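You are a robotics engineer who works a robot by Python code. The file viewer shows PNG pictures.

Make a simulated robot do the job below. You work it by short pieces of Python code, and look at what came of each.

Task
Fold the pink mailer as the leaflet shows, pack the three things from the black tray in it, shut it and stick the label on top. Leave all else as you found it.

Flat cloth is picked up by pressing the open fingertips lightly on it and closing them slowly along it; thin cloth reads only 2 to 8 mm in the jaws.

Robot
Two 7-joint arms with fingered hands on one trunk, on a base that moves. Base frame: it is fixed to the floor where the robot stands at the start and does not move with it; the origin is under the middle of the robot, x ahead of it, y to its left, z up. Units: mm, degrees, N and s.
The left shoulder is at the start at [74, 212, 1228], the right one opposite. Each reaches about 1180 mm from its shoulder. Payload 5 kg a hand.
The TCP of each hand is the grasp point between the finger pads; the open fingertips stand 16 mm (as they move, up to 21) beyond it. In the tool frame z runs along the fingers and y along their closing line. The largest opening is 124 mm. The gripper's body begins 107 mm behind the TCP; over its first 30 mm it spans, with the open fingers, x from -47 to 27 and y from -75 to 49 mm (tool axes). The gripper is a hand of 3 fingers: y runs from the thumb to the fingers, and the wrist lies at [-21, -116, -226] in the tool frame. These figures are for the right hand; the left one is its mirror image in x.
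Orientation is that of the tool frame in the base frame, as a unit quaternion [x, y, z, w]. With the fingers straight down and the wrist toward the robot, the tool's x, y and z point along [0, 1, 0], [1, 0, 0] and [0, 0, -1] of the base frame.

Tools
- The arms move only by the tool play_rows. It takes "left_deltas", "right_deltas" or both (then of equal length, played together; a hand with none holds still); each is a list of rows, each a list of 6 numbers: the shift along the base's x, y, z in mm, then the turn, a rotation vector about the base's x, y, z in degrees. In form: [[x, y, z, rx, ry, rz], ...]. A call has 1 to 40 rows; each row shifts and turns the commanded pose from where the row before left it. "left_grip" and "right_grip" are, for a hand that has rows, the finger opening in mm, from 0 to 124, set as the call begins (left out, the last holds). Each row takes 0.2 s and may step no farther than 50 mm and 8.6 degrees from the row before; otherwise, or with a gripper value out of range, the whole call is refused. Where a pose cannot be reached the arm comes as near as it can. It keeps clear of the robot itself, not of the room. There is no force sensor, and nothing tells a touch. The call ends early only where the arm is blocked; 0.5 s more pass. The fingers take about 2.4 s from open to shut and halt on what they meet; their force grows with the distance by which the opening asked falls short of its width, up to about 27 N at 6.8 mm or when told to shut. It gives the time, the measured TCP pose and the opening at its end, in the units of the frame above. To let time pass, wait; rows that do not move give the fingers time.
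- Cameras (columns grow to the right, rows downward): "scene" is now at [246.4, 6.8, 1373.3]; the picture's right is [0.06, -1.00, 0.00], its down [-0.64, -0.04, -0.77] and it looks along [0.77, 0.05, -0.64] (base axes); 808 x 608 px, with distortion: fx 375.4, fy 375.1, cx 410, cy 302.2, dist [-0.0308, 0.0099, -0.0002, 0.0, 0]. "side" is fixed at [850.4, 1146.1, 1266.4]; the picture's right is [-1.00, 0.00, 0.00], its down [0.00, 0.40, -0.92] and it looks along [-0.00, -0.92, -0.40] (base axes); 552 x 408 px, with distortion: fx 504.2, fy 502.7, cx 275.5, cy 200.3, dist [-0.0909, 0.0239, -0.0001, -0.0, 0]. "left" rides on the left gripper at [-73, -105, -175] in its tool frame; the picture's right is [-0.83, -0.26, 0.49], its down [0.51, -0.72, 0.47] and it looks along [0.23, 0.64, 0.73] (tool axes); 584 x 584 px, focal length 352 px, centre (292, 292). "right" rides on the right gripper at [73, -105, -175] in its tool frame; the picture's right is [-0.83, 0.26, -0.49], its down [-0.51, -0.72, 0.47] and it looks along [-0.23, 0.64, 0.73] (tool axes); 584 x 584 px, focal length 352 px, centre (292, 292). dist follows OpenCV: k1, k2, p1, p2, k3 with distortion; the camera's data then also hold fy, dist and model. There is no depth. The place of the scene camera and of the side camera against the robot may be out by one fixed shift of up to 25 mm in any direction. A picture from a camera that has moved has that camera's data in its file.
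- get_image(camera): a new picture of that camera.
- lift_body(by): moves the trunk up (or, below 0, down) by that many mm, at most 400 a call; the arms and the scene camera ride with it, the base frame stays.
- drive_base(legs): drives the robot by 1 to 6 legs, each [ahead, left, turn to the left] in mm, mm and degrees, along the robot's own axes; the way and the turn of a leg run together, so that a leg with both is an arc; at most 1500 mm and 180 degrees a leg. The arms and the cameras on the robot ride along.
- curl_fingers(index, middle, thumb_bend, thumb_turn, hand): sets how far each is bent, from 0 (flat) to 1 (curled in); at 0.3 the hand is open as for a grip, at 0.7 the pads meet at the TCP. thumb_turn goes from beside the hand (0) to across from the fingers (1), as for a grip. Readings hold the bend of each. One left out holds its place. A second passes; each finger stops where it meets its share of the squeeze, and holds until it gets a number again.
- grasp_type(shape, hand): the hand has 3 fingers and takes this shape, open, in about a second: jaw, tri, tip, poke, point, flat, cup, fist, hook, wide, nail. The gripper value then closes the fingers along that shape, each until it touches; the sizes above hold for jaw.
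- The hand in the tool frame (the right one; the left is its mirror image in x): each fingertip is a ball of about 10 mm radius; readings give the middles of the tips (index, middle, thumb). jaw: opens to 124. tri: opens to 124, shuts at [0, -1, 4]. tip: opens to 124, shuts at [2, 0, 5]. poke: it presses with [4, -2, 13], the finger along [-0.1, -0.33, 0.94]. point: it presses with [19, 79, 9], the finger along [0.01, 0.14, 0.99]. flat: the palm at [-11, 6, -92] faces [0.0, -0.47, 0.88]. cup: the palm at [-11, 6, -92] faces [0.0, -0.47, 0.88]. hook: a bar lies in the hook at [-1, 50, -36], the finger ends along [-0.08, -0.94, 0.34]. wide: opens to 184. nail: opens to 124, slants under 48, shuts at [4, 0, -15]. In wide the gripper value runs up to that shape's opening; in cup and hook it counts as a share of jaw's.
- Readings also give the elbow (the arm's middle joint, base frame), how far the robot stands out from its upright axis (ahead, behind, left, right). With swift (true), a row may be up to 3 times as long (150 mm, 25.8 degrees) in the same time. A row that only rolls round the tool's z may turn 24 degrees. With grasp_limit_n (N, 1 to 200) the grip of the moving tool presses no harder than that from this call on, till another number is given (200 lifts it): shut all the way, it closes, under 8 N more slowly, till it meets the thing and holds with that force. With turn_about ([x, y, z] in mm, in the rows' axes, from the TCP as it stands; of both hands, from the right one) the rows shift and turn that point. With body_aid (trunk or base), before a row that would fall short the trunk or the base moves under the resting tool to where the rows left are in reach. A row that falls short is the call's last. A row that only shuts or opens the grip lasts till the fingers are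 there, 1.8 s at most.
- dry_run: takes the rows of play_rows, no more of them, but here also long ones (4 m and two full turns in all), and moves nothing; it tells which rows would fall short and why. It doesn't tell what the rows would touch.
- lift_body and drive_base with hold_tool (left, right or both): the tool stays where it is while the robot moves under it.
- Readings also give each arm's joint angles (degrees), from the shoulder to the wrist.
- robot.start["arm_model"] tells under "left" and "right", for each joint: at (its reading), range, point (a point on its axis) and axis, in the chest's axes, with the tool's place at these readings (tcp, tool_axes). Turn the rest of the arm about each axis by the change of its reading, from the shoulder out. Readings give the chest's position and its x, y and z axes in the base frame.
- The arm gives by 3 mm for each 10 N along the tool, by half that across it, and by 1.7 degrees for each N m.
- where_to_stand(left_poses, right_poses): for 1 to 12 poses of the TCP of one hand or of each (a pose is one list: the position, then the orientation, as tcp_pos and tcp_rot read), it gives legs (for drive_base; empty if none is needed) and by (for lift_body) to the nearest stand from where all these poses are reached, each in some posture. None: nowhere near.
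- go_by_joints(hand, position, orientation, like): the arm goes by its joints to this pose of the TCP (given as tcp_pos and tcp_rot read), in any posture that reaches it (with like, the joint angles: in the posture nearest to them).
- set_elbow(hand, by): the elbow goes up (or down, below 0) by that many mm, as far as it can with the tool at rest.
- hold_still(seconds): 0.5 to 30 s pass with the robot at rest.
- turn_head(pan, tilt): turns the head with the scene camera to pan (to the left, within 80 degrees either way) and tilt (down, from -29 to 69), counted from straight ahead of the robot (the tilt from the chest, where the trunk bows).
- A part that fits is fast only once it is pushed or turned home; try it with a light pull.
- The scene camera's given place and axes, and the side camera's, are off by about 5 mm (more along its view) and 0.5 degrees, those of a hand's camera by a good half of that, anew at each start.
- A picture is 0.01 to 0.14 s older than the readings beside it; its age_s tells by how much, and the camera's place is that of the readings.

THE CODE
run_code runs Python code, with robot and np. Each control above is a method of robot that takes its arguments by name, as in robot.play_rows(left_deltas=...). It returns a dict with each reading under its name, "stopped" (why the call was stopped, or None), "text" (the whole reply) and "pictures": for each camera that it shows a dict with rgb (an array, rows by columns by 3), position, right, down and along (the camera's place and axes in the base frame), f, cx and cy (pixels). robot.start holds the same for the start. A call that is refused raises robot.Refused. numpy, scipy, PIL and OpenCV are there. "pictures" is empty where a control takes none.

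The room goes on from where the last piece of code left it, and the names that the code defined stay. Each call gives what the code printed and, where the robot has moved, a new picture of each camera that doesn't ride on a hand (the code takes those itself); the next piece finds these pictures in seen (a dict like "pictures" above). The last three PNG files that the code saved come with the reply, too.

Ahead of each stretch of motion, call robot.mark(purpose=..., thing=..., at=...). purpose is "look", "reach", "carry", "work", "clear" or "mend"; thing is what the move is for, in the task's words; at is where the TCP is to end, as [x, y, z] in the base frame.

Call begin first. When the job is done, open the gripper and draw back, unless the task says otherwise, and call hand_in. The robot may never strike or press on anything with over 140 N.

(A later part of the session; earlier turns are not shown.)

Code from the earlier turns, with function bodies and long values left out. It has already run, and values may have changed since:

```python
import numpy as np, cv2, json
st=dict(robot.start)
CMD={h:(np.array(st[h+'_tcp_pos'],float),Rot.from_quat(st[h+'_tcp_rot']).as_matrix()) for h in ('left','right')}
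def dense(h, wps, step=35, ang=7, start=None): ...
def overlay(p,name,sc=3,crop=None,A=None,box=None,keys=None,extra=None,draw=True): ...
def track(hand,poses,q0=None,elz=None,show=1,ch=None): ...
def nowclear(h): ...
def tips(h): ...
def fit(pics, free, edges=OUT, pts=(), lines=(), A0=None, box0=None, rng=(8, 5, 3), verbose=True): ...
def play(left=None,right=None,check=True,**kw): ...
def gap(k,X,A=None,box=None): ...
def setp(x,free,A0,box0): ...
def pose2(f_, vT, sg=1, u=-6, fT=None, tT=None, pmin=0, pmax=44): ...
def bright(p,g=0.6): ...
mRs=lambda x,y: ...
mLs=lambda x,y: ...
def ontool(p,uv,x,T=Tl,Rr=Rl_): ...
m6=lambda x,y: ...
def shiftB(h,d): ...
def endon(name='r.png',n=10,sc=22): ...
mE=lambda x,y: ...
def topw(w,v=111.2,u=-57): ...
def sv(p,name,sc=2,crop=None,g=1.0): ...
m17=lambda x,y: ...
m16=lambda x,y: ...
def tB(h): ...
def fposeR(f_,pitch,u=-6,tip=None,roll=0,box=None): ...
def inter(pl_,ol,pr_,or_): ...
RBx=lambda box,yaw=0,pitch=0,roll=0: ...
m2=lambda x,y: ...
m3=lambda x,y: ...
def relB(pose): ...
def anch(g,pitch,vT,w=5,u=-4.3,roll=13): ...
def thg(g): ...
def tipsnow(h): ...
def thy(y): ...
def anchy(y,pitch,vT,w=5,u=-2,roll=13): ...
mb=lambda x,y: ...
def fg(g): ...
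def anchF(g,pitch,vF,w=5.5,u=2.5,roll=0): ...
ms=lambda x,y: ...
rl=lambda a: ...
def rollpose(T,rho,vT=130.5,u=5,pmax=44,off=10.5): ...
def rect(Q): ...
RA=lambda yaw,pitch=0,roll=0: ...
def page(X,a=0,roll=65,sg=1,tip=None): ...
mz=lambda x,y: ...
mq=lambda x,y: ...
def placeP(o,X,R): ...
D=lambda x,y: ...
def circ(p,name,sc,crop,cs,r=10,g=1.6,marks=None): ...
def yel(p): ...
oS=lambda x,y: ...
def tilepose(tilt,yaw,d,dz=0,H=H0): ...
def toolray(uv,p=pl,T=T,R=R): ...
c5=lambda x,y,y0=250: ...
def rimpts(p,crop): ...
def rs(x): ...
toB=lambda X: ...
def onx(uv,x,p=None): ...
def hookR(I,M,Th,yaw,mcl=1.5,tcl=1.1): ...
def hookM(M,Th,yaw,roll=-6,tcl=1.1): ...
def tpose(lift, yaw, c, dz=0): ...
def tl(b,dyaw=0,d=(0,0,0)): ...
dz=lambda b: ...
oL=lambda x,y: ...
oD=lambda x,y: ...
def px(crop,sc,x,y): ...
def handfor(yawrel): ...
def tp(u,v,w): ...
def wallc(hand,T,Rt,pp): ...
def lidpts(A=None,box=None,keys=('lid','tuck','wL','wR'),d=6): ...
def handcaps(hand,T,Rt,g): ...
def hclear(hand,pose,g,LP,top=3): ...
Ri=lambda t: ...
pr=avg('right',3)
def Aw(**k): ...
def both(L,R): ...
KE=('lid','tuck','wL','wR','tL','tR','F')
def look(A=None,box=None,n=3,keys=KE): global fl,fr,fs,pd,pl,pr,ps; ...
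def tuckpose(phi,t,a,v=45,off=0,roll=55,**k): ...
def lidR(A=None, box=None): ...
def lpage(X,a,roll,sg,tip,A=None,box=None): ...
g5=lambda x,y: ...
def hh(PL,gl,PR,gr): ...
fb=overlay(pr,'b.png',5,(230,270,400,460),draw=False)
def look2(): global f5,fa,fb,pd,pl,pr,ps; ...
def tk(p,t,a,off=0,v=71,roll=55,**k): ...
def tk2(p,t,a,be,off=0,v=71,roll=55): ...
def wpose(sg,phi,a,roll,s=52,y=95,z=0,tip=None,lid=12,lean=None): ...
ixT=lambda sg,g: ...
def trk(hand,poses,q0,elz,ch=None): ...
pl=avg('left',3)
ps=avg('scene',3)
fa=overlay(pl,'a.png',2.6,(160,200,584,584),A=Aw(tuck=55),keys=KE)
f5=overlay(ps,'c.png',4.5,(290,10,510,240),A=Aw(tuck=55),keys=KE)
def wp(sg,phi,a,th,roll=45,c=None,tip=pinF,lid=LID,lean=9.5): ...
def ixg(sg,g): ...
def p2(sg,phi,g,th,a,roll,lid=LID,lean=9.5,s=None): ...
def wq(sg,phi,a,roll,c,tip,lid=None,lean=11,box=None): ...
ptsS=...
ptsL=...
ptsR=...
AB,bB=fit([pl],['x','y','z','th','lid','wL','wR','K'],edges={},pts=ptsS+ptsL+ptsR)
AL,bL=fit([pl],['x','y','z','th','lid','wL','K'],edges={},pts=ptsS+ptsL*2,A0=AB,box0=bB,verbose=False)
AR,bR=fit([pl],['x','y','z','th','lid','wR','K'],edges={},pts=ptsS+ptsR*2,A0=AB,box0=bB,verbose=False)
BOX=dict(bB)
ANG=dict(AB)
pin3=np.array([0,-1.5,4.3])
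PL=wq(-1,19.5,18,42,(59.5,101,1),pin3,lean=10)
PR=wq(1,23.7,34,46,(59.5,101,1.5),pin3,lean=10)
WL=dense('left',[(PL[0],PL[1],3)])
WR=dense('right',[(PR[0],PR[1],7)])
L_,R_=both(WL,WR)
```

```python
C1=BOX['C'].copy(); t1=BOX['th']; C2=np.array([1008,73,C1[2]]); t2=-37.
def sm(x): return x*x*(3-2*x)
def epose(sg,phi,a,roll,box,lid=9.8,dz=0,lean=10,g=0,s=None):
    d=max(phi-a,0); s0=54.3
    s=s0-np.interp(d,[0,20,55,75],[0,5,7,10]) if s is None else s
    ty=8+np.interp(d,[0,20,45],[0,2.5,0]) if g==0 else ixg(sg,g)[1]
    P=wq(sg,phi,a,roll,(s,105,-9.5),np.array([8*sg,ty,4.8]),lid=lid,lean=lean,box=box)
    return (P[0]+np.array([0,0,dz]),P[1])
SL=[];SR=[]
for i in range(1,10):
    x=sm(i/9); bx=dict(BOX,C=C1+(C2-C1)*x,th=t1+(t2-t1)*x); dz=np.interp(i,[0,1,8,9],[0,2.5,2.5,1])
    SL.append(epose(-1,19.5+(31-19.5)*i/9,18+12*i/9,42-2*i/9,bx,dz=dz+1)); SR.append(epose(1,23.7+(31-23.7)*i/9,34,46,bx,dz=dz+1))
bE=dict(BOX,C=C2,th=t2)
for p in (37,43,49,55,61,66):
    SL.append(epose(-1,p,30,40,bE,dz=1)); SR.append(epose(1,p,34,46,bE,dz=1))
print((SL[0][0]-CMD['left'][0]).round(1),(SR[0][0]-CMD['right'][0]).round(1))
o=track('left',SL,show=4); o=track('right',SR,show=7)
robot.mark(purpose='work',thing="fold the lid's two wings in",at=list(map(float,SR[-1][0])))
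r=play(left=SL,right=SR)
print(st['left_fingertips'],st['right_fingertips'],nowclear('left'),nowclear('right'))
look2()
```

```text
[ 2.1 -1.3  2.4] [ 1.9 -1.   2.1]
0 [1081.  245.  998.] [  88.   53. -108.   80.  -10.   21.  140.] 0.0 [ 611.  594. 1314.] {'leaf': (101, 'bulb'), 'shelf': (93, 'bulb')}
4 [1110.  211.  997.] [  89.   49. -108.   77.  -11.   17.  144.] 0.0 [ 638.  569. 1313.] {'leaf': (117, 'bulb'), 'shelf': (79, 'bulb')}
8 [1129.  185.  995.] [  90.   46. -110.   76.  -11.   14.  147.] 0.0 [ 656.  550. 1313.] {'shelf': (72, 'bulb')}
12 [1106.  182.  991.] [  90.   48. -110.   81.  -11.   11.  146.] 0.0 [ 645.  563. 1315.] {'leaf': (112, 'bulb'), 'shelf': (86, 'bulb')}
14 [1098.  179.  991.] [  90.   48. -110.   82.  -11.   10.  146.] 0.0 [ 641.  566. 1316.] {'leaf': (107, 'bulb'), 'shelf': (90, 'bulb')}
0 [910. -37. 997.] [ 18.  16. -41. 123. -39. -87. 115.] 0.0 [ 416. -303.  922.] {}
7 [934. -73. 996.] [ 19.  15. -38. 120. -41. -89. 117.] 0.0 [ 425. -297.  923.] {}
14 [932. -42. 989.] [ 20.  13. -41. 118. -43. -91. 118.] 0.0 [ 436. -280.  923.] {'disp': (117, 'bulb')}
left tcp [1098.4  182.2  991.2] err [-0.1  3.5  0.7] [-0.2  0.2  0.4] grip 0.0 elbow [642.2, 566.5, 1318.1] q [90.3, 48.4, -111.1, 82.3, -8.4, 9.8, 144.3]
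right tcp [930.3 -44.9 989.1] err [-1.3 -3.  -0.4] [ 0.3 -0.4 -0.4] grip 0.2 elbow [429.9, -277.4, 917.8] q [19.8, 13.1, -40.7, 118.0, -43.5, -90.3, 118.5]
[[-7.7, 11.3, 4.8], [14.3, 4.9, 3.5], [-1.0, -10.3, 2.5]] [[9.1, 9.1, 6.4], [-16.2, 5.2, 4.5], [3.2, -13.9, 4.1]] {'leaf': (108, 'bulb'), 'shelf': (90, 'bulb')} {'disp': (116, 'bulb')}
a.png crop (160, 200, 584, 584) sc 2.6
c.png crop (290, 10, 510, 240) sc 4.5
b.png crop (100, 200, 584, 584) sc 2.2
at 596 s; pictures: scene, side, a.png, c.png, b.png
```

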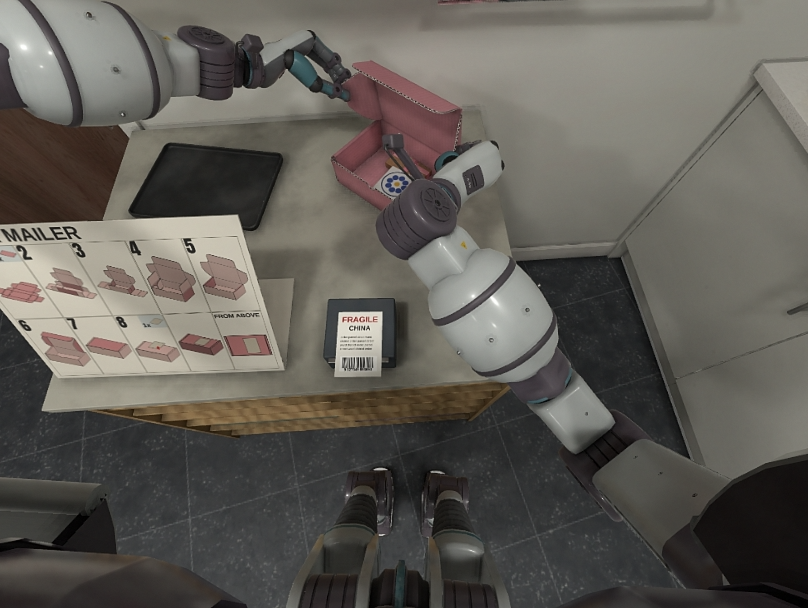

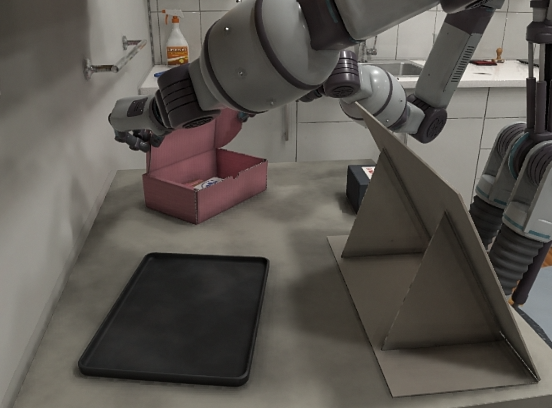

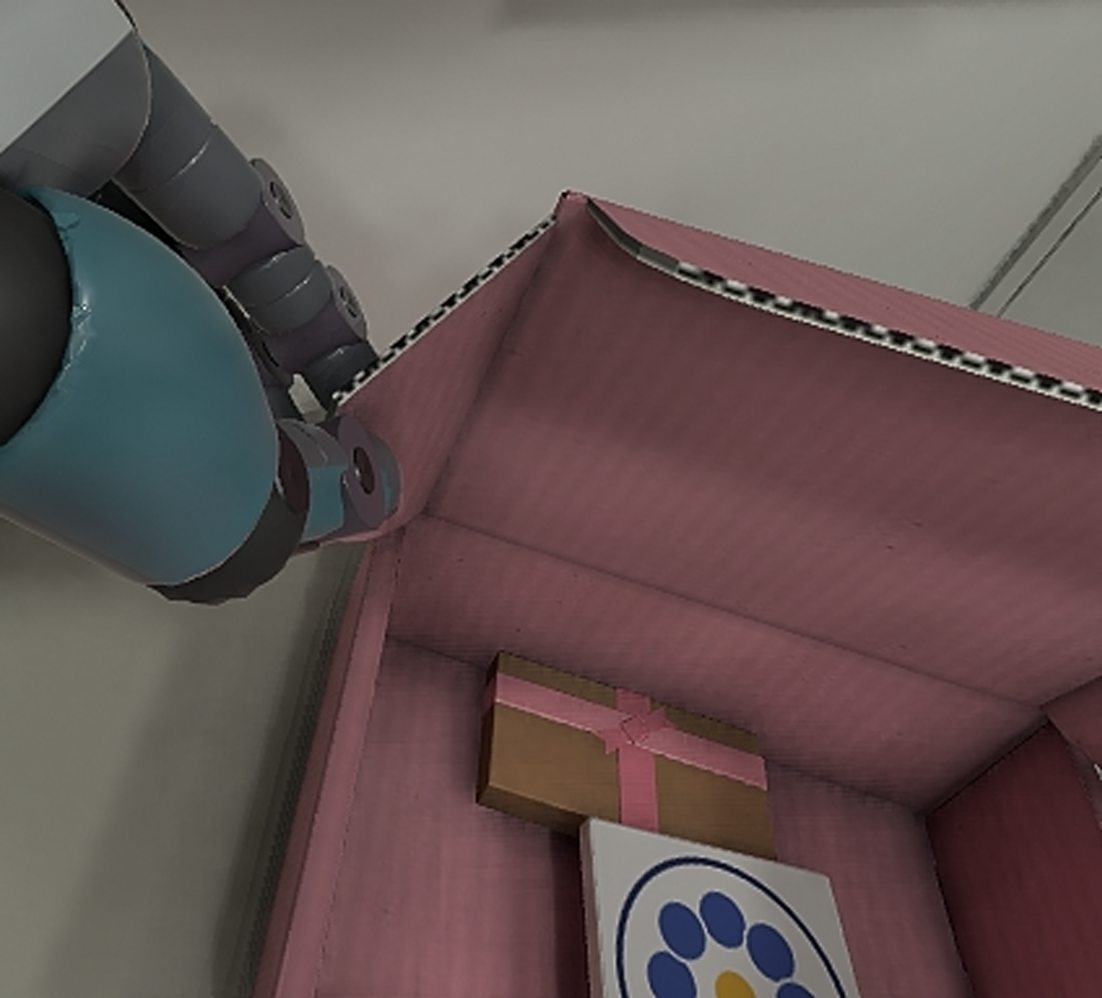

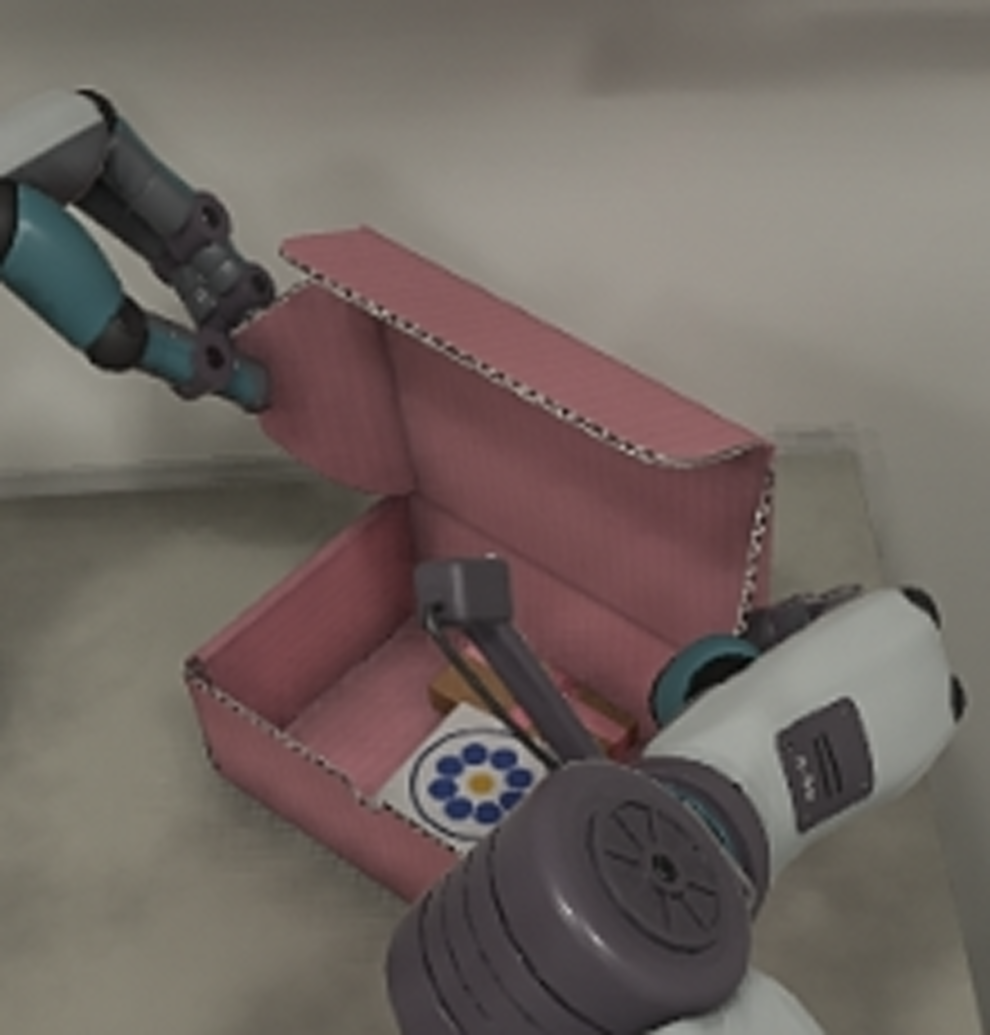

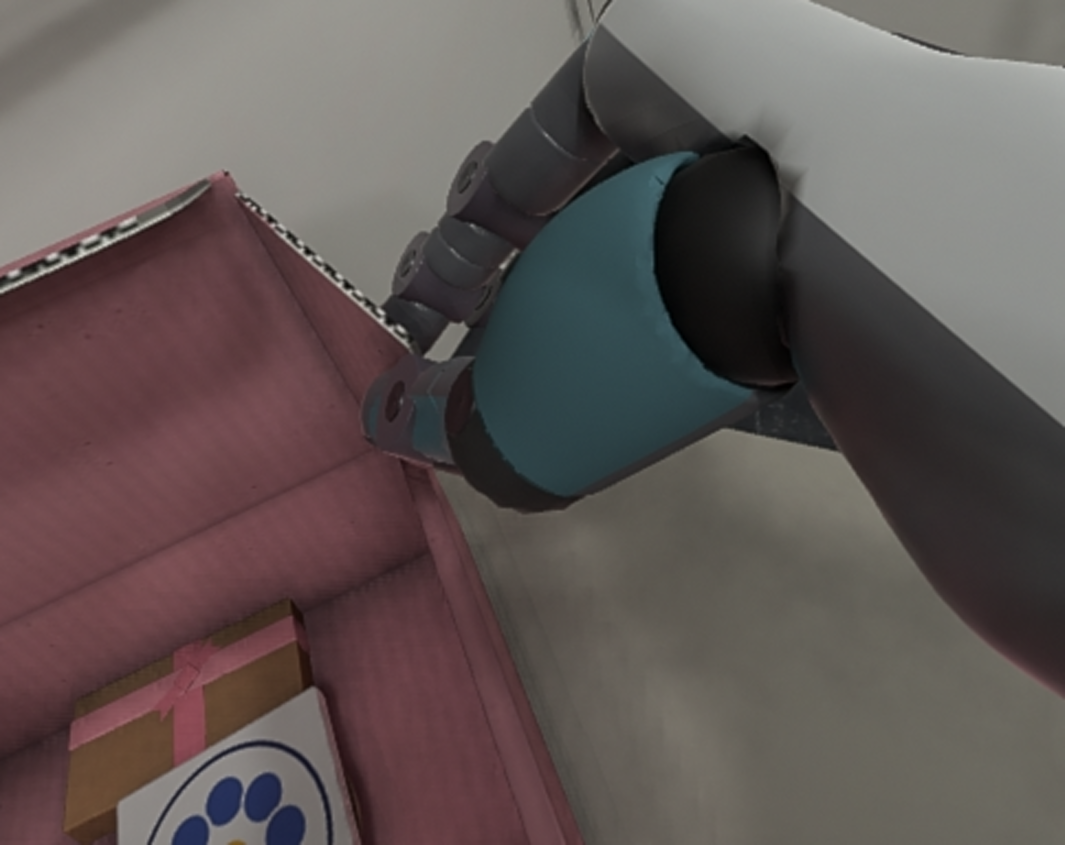

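```python
ptsS=[(ps,'F',(74.5,-116),f5(187,675)),(ps,'F',(0,-116),f5(215,762)),(ps,'lid',(149,-107),f5(775,447)),(ps,'lid',(149,107),f5(364,227)),(ps,'lid',(0,107),f5(415,490))]
ptsL=[(pl,'lid',(149,107),fa(569,194)),(pl,'wL',(0,-143),fa(555,219)),(pl,'lid',(0,107),fa(425,512)),(pl,'lid',(0,-107),fa(1040,708))]
ptsR=[(pr,'lid',(149,-107),fb(224,174)),(pr,'wR',(0,143),fb(238,196))]
lines=[(pl,'wL',(0,-143),(67,-119),fa(340,401)),(pl,'wL',(0,-143),(67,-119),fa(440,316)),(pr,'wR',(0,143),(67,119),fb(412,347)),(pr,'wR',(0,143),(67,119),fb(330,274)),(pr,'lid',(0,107),(0,-107),fb(350,460)),(pr,'lid',(0,107),(0,-107),fb(20,612))]
AB,bB=fit([pl],['x','y','z','th','lid','wL','wR','K'],edges={},pts=ptsS+ptsL+ptsR,lines=lines,A0=Aw(wL=55,wR=60),box0=bE)
print(gap('wL',tips('left'),AB,bB).round(1)); print(gap('wR',tips('right'),AB,bB).round(1))
overlay(pl,'a.png',2.6,(160,200,584,584),A=AB,box=bB,keys=KE);overlay(pr,'b.png',2.2,(100,200,584,584),A=AB,box=bB,keys=KE)
```

```text
pose [1001.4   75.1  821.1] -36.66 {'lid': 9.4, 'wL': 55.3, 'wR': 63.1, 'K': 88.7} rms 0.65 []
[-0.3 -0.3  1.4  2.7 -0.   1.5  1.2  1.1  2.   1.7  0.5  1.2  2.6 -1.4 -0.3  0.1 -1.   0.7 -1.   0.7 -3.2 -2.3 -0.2  0.3  0.3 -0.7  0.2  0.3]
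[[  49.7 -105.5   -7.8]
 [  68.   -91.9   -9.7]
 [  64.8 -102.3    8.9]]
[[ 45.2 104.2  -8.4]
 [ 63.2  86.8 -14.1]
 [ 61.1 100.9   9.1]]
a.png crop (160, 200, 584, 584) sc 2.6
b.png crop (100, 200, 584, 584) sc 2.2
at 596 s; pictures: a.png, b.png
```

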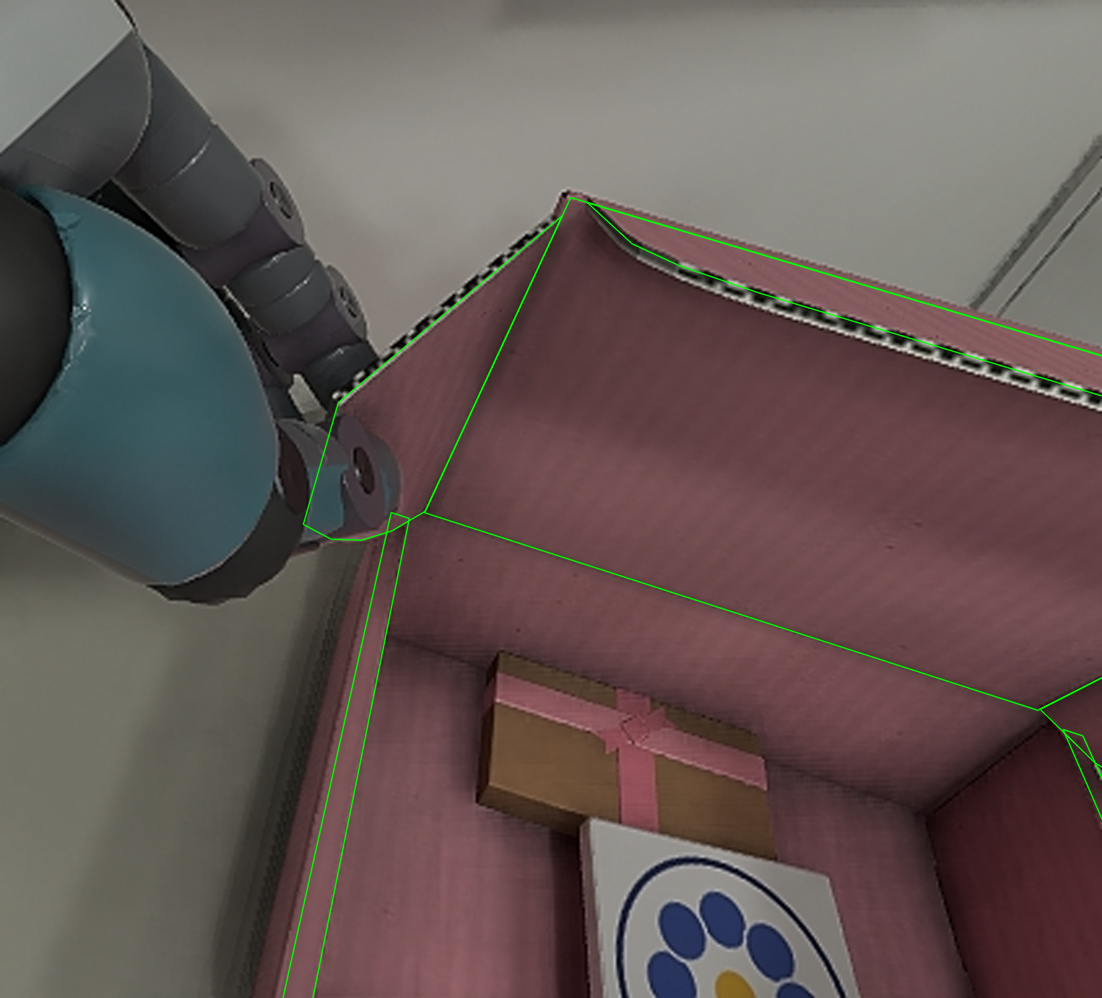

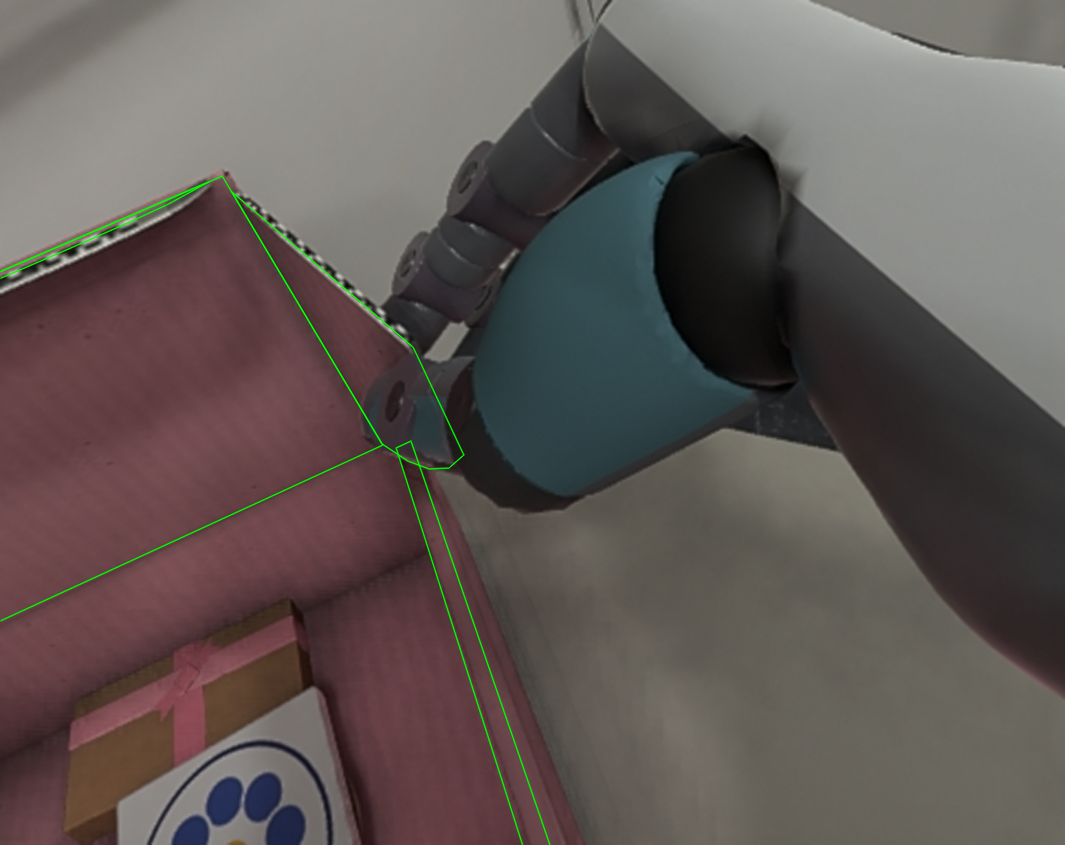

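```python
BOX=dict(bB); BOX['C']=bB['C'].copy(); ANG=dict(AB); ANG['tuck']=60
def e2(sg,phi,s,a,roll,g=0,lid=None,z=-8.5,y=105,lean=10):
    ty=10 if g==0 else ixg(sg,g)[1]
    return wq(sg,phi,a,roll,(s,y,z),np.array([8.3*sg,ty,5.]),lid=lid,lean=lean)
SL=[e2(-1,p,s,30,40) for p,s in((66,49.5),(72,49),(78,48.5),(84,48),(88,47.5))]
SR=[e2(1,p,s,34,46) for p,s in((70,45),(75,44.7),(80,44.4),(85,44.1),(88,44))]
print((SL[0][0]-CMD['left'][0]).round(1),(SR[0][0]-CMD['right'][0]).round(1))
r=play(left=SL,right=SR)
print(st['left_fingertips'],st['right_fingertips'],nowclear('left'),nowclear('right'))
look2()
```

```text
[-7.   1.6 -0.7] [ 0.2  3.5 -0.3]
left tcp [1075.8  169.8  989.1] err [-0.8  0.6  0.1] [0.  0.  0.3] grip 0.0 elbow [631.6, 575.5, 1316.5] q [90.4, 49.9, -111.7, 87.2, -8.3, 6.1, 143.7]
right tcp [936.6 -28.5 987.9] err [ 0.2 -3.4 -0.7] [ 0.1 -0.4 -0.7] grip 0.2 elbow [439.6, -262.0, 917.0] q [20.5, 11.3, -41.3, 116.5, -44.3, -90.4, 118.4]
[[-7.9, 7.1, 4.3], [14.3, 4.9, 3.5], [1.1, -7.0, 2.7]] [[9.2, 10.2, 5.8], [-15.7, 4.9, 2.8], [0.6, -12.7, 4.0]] {'leaf': (93, 'bulb'), 'shelf': (106, 'bulb')} {'disp': (104, 'bulb')}
a.png crop (160, 200, 584, 584) sc 2.6
c.png crop (290, 10, 510, 240) sc 4.5
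b.png crop (100, 200, 584, 584) sc 2.2
at 597 s; pictures: scene, side, a.png, c.png, b.png
```

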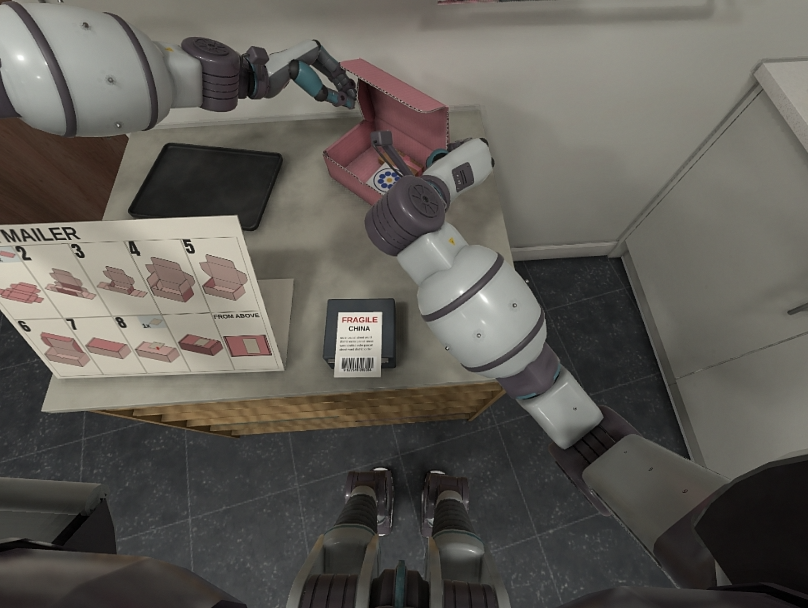

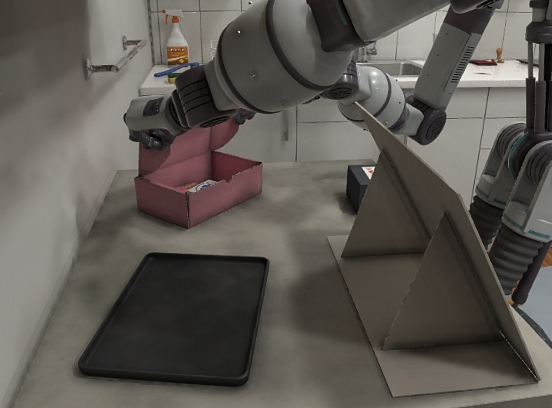

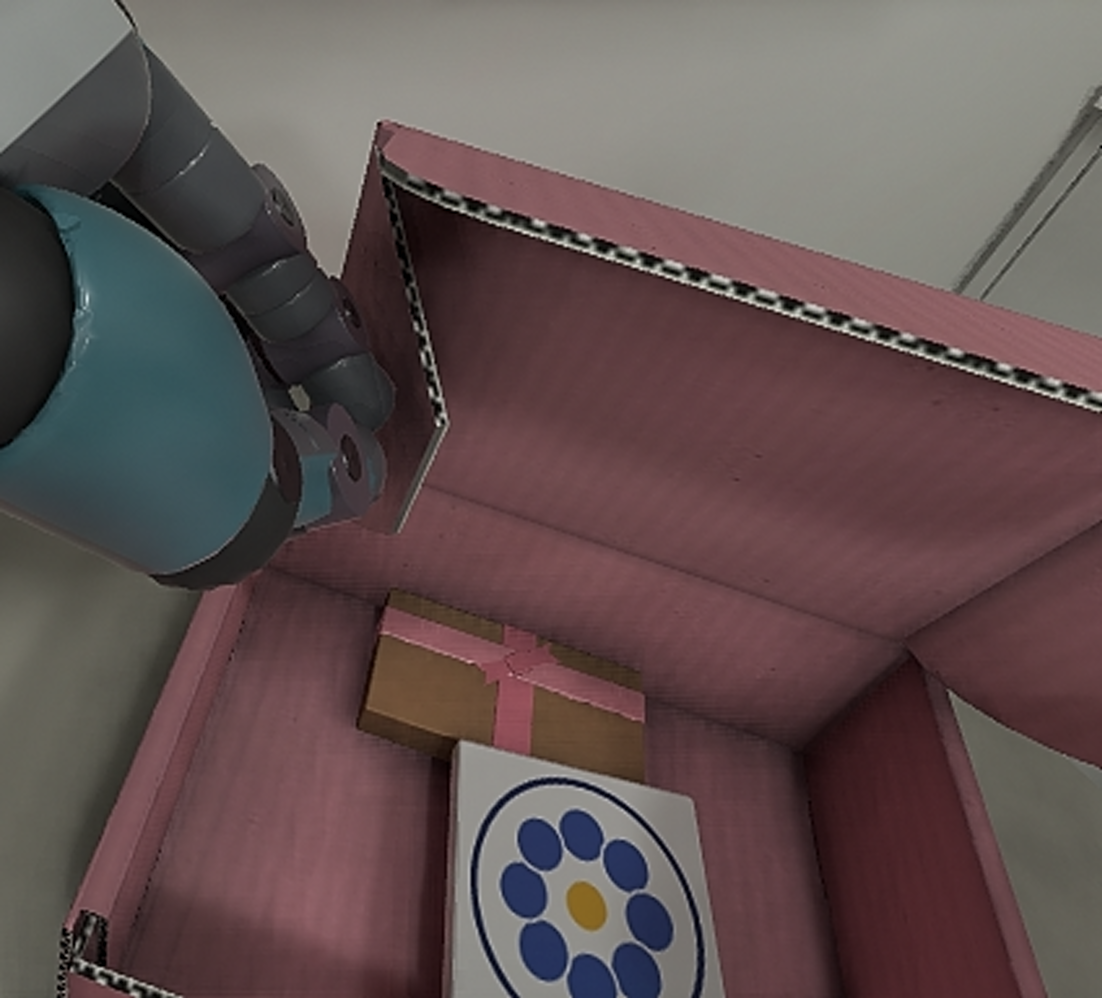

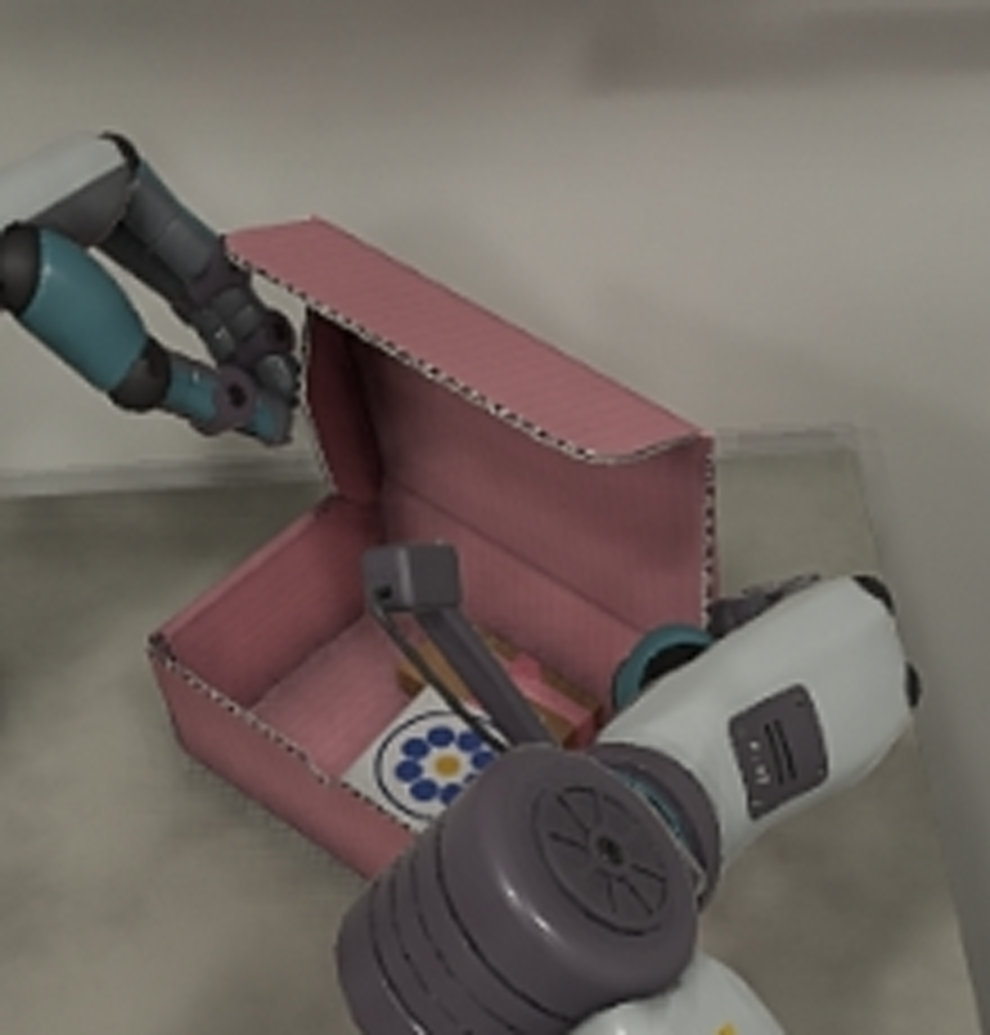

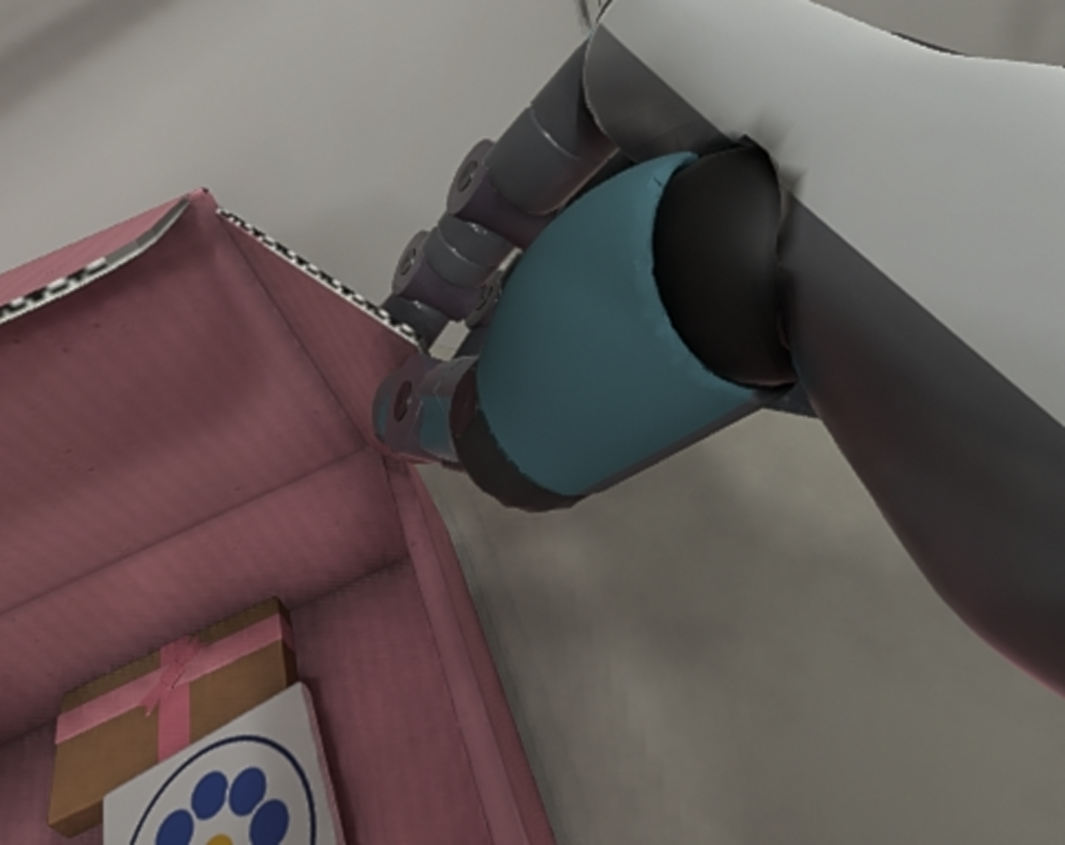

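```python
ptsS=[(ps,'F',(74.5,-116),f5(151,651)),(ps,'F',(0,-116),f5(183,742)),(ps,'lid',(149,-107),f5(714,437)),(ps,'lid',(149,107),f5(317,217))]
ptsL=[(pl,'lid',(149,107),fa(382,123)),(pl,'wL',(67,-119),fa(444,423)),(pl,'wL',(67,-65),fa(398,531)),(pl,'lid',(0,-107),fa(905,641))]
ptsR=[(pr,'lid',(149,-107),fb(203,189)),(pr,'wR',(0,143),fb(218,212)),(pr,'wR',(67,119),fb(420,345))]
lines=[(pl,'lid',(0,107),(0,-107),fa(440,492)),(pl,'lid',(0,107),(149,107),fa(343,275)),(pr,'lid',(0,107),(0,-107),fb(350,455)),(pr,'lid',(0,107),(0,-107),fb(20,604))]
AB,bB=fit([pl],['x','y','z','th','lid','wL','wR','K'],edges={},pts=ptsS+ptsL+ptsR,lines=lines,A0=Aw(wL=110,wR=57),box0=BOX)
print(gap('wL',tips('left'),AB,bB).round(1)); print(gap('wR',tips('right'),AB,bB).round(1))
overlay(pl,'a.png',2.6,(160,200,584,584),A=AB,box=bB,keys=KE);overlay(pr,'b.png',2.2,(100,200,584,584),A=AB,box=bB,keys=KE)
```

```text
pose [1015.    94.6  821.4] -37.46 {'lid': 10.9, 'wL': 120.5, 'wR': 54.8, 'K': 89.4} rms 0.59 []
[-0.5 -0.7  1.   1.8 -0.3  1.   0.4  0.3  1.3 -0.2  0.5 -0.1 -0.5  1.  -2.5 -0.4 -0.4  1.5 -2.7 -2.2  0.   0.   1.8 -1.8 -0.8 -0.3]
[[  47.4 -106.9  -11.5]
 [  49.8  -93.4  -29.1]
 [  61.6 -102.5  -19.3]]
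[[ 47.5 104.8  -9.7]
 [ 67.5  88.9 -11.6]
 [ 62.4  99.9   9.2]]
a.png crop (160, 200, 584, 584) sc 2.6
b.png crop (100, 200, 584, 584) sc 2.2
at 597 s; pictures: a.png, b.png
```

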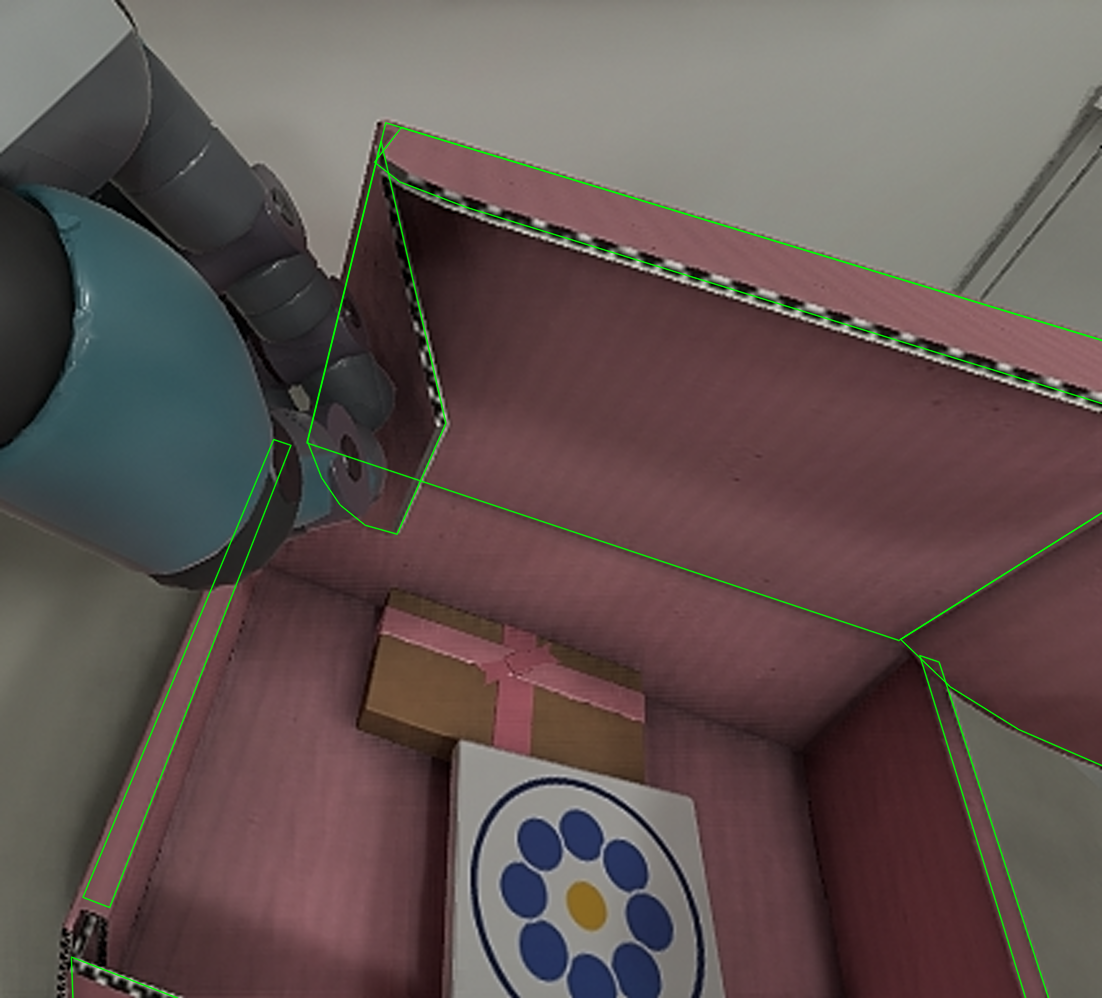

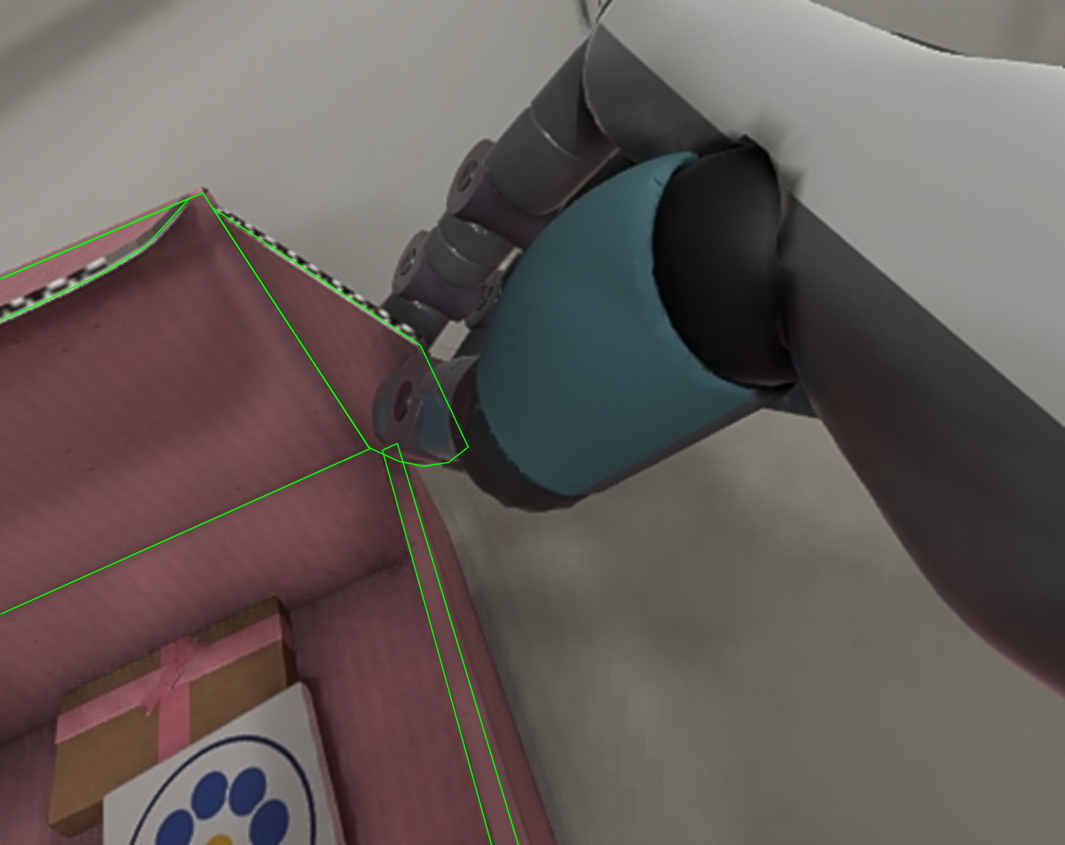

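```python
BOX=dict(bB); BOX['C']=bB['C'].copy(); ANG=dict(AB)
print(relB(CMD['left']),relB(CMD['right']))
def e3(sg,phi,s,a,roll,tip,z,y=105.5,lid=None,lean=10): return wq(sg,phi,a,roll,(s,y,z),np.array(tip,float),lid=lid,lean=lean)
S1L=[e3(-1,p,s,30.8,40,(-7.9,7.1,4.3),-11,106.5) for p,s in((119,47.6),(116,48),(113,48.4),(110,48.8))]
S1R=[e3(1,p,s,a,46,(9,10,5.6),-8.5,104.8) for p,s,a in((60,47.5,38),(65,47.3,42),(70,47.1,46),(75,47,49))]
print((S1L[0][0]-CMD['left'][0]).round(1),(S1R[0][0]-CMD['right'][0]).round(1))
G=[13,24,35,46,55,55,55]
S2L=[e3(-1,p,s,30.8,40,ixg(-1,g),-10.5,106.5) for g,p,s in zip(G,(109,108,107,106,105,104,103),np.linspace(48.5,48,7))]
S2R=[e3(1,p,s,a,46,ixg(1,g),-10,104.8) for g,p,s,a in zip(G,(80,85,89,93,97,100,103),np.linspace(46,40,7),np.linspace(48,38,7))]
o=track('left',S1L+S2L,show=3); o=track('right',S1R+S2R,show=3)
r=play(left=S1L,right=S1R)
print(st['left_fingertips'],st['right_fingertips'])
look2()
```

```text
(array([  3.5,  96.7, 167.7]), array([ 31.2,  -8.6, -45. ])) (array([  10.4, -142.8,  167.2]), array([-33.6,  -8.3,  51.6]))
[-0.5  1.3 -0.4] [ 0.7  3.  -1.2]
0 [1076.  171.  989.] [  91.   50. -112.   87.   -8.    7.  144.] 0.0 [ 633.  576. 1319.] {'leaf': (95, 'bulb'), 'shelf': (104, 'bulb')}
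3 [1078.  178.  988.] [  90.   50. -112.   86.   -8.    7.  144.] 0.0 [ 631.  577. 1319.] {'leaf': (96, 'bulb'), 'shelf': (103, 'bulb')}
6 [1061.  182.  986.] [  90.   52. -111.   89.   -8.    6.  143.] 0.0 [ 619.  588. 1318.] {'leaf': (85, 'bulb'), 'shelf': (115, 'bulb')}
9 [1052.  185.  984.] [  90.   53. -111.   90.   -9.    6.  142.] 0.0 [ 612.  594. 1317.] {'leaf': (78, 'bulb')}
10 [1052.  186.  984.] [  90.   53. -111.   90.   -9.    6.  142.] 0.0 [ 612.  594. 1317.] {'leaf': (79, 'bulb')}
0 [937. -22. 987.] [ 22.   9. -43. 114. -47. -94. 121.] 0.0 [ 447. -246.  919.] {'disp': (91, 'bulb')}
3 [940.  -8. 986.] [  25.    4.  -45.  108.  -53. -103.  128.] 0.0 [ 472. -203.  925.] {'leaf': (102, 'wrist'), 'disp': (66, 'bulb')}
6 [944.  16. 984.] [  26.    4.  -46.  107.  -51. -101.  126.] 0.0 [ 475. -201.  926.] {'leaf': (92, 'wrist'), 'disp': (63, 'bulb')}
9 [945.  31. 983.] [ 25.   5. -47. 108. -49. -98. 124.] 0.0 [ 474. -206.  926.] {'leaf': (93, 'wrist'), 'disp': (64, 'bulb')}
10 [946.  31. 983.] [ 25.   5. -47. 109. -49. -96. 123.] 0.0 [ 472. -211.  925.] {'leaf': (98, 'wrist'), 'disp': (66, 'bulb')}
left tcp [1078.7  179.6  985.5] err [ 0.3  1.8 -2.6] [-0.   0.   0.1] grip 0.0 elbow [628.8, 578.0, 1314.6] q [90.1, 50.2, -111.2, 86.3, -8.3, 7.4, 143.3]
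right tcp [939.9 -10.8 986.5] err [-0.3 -3.2  0.3] [-0.  -0.1  0. ] grip 0.2 elbow [455.9, -189.4, 921.6] q [22.9, 2.4, -42.3, 108.0, -55.3, -100.2, 126.0]
[[-7.9, 7.1, 4.3], [15.1, 4.6, 4.0], [1.0, -7.7, 2.2]] [[9.5, 8.6, 5.9], [-16.2, 5.0, 2.3], [-0.1, -10.9, 3.2]]
a.png crop (160, 200, 584, 584) sc 2.6
c.png crop (290, 10, 510, 240) sc 4.5
b.png crop (100, 200, 584, 584) sc 2.2
at 599 s; pictures: scene, side, a.png, c.png, b.png
```

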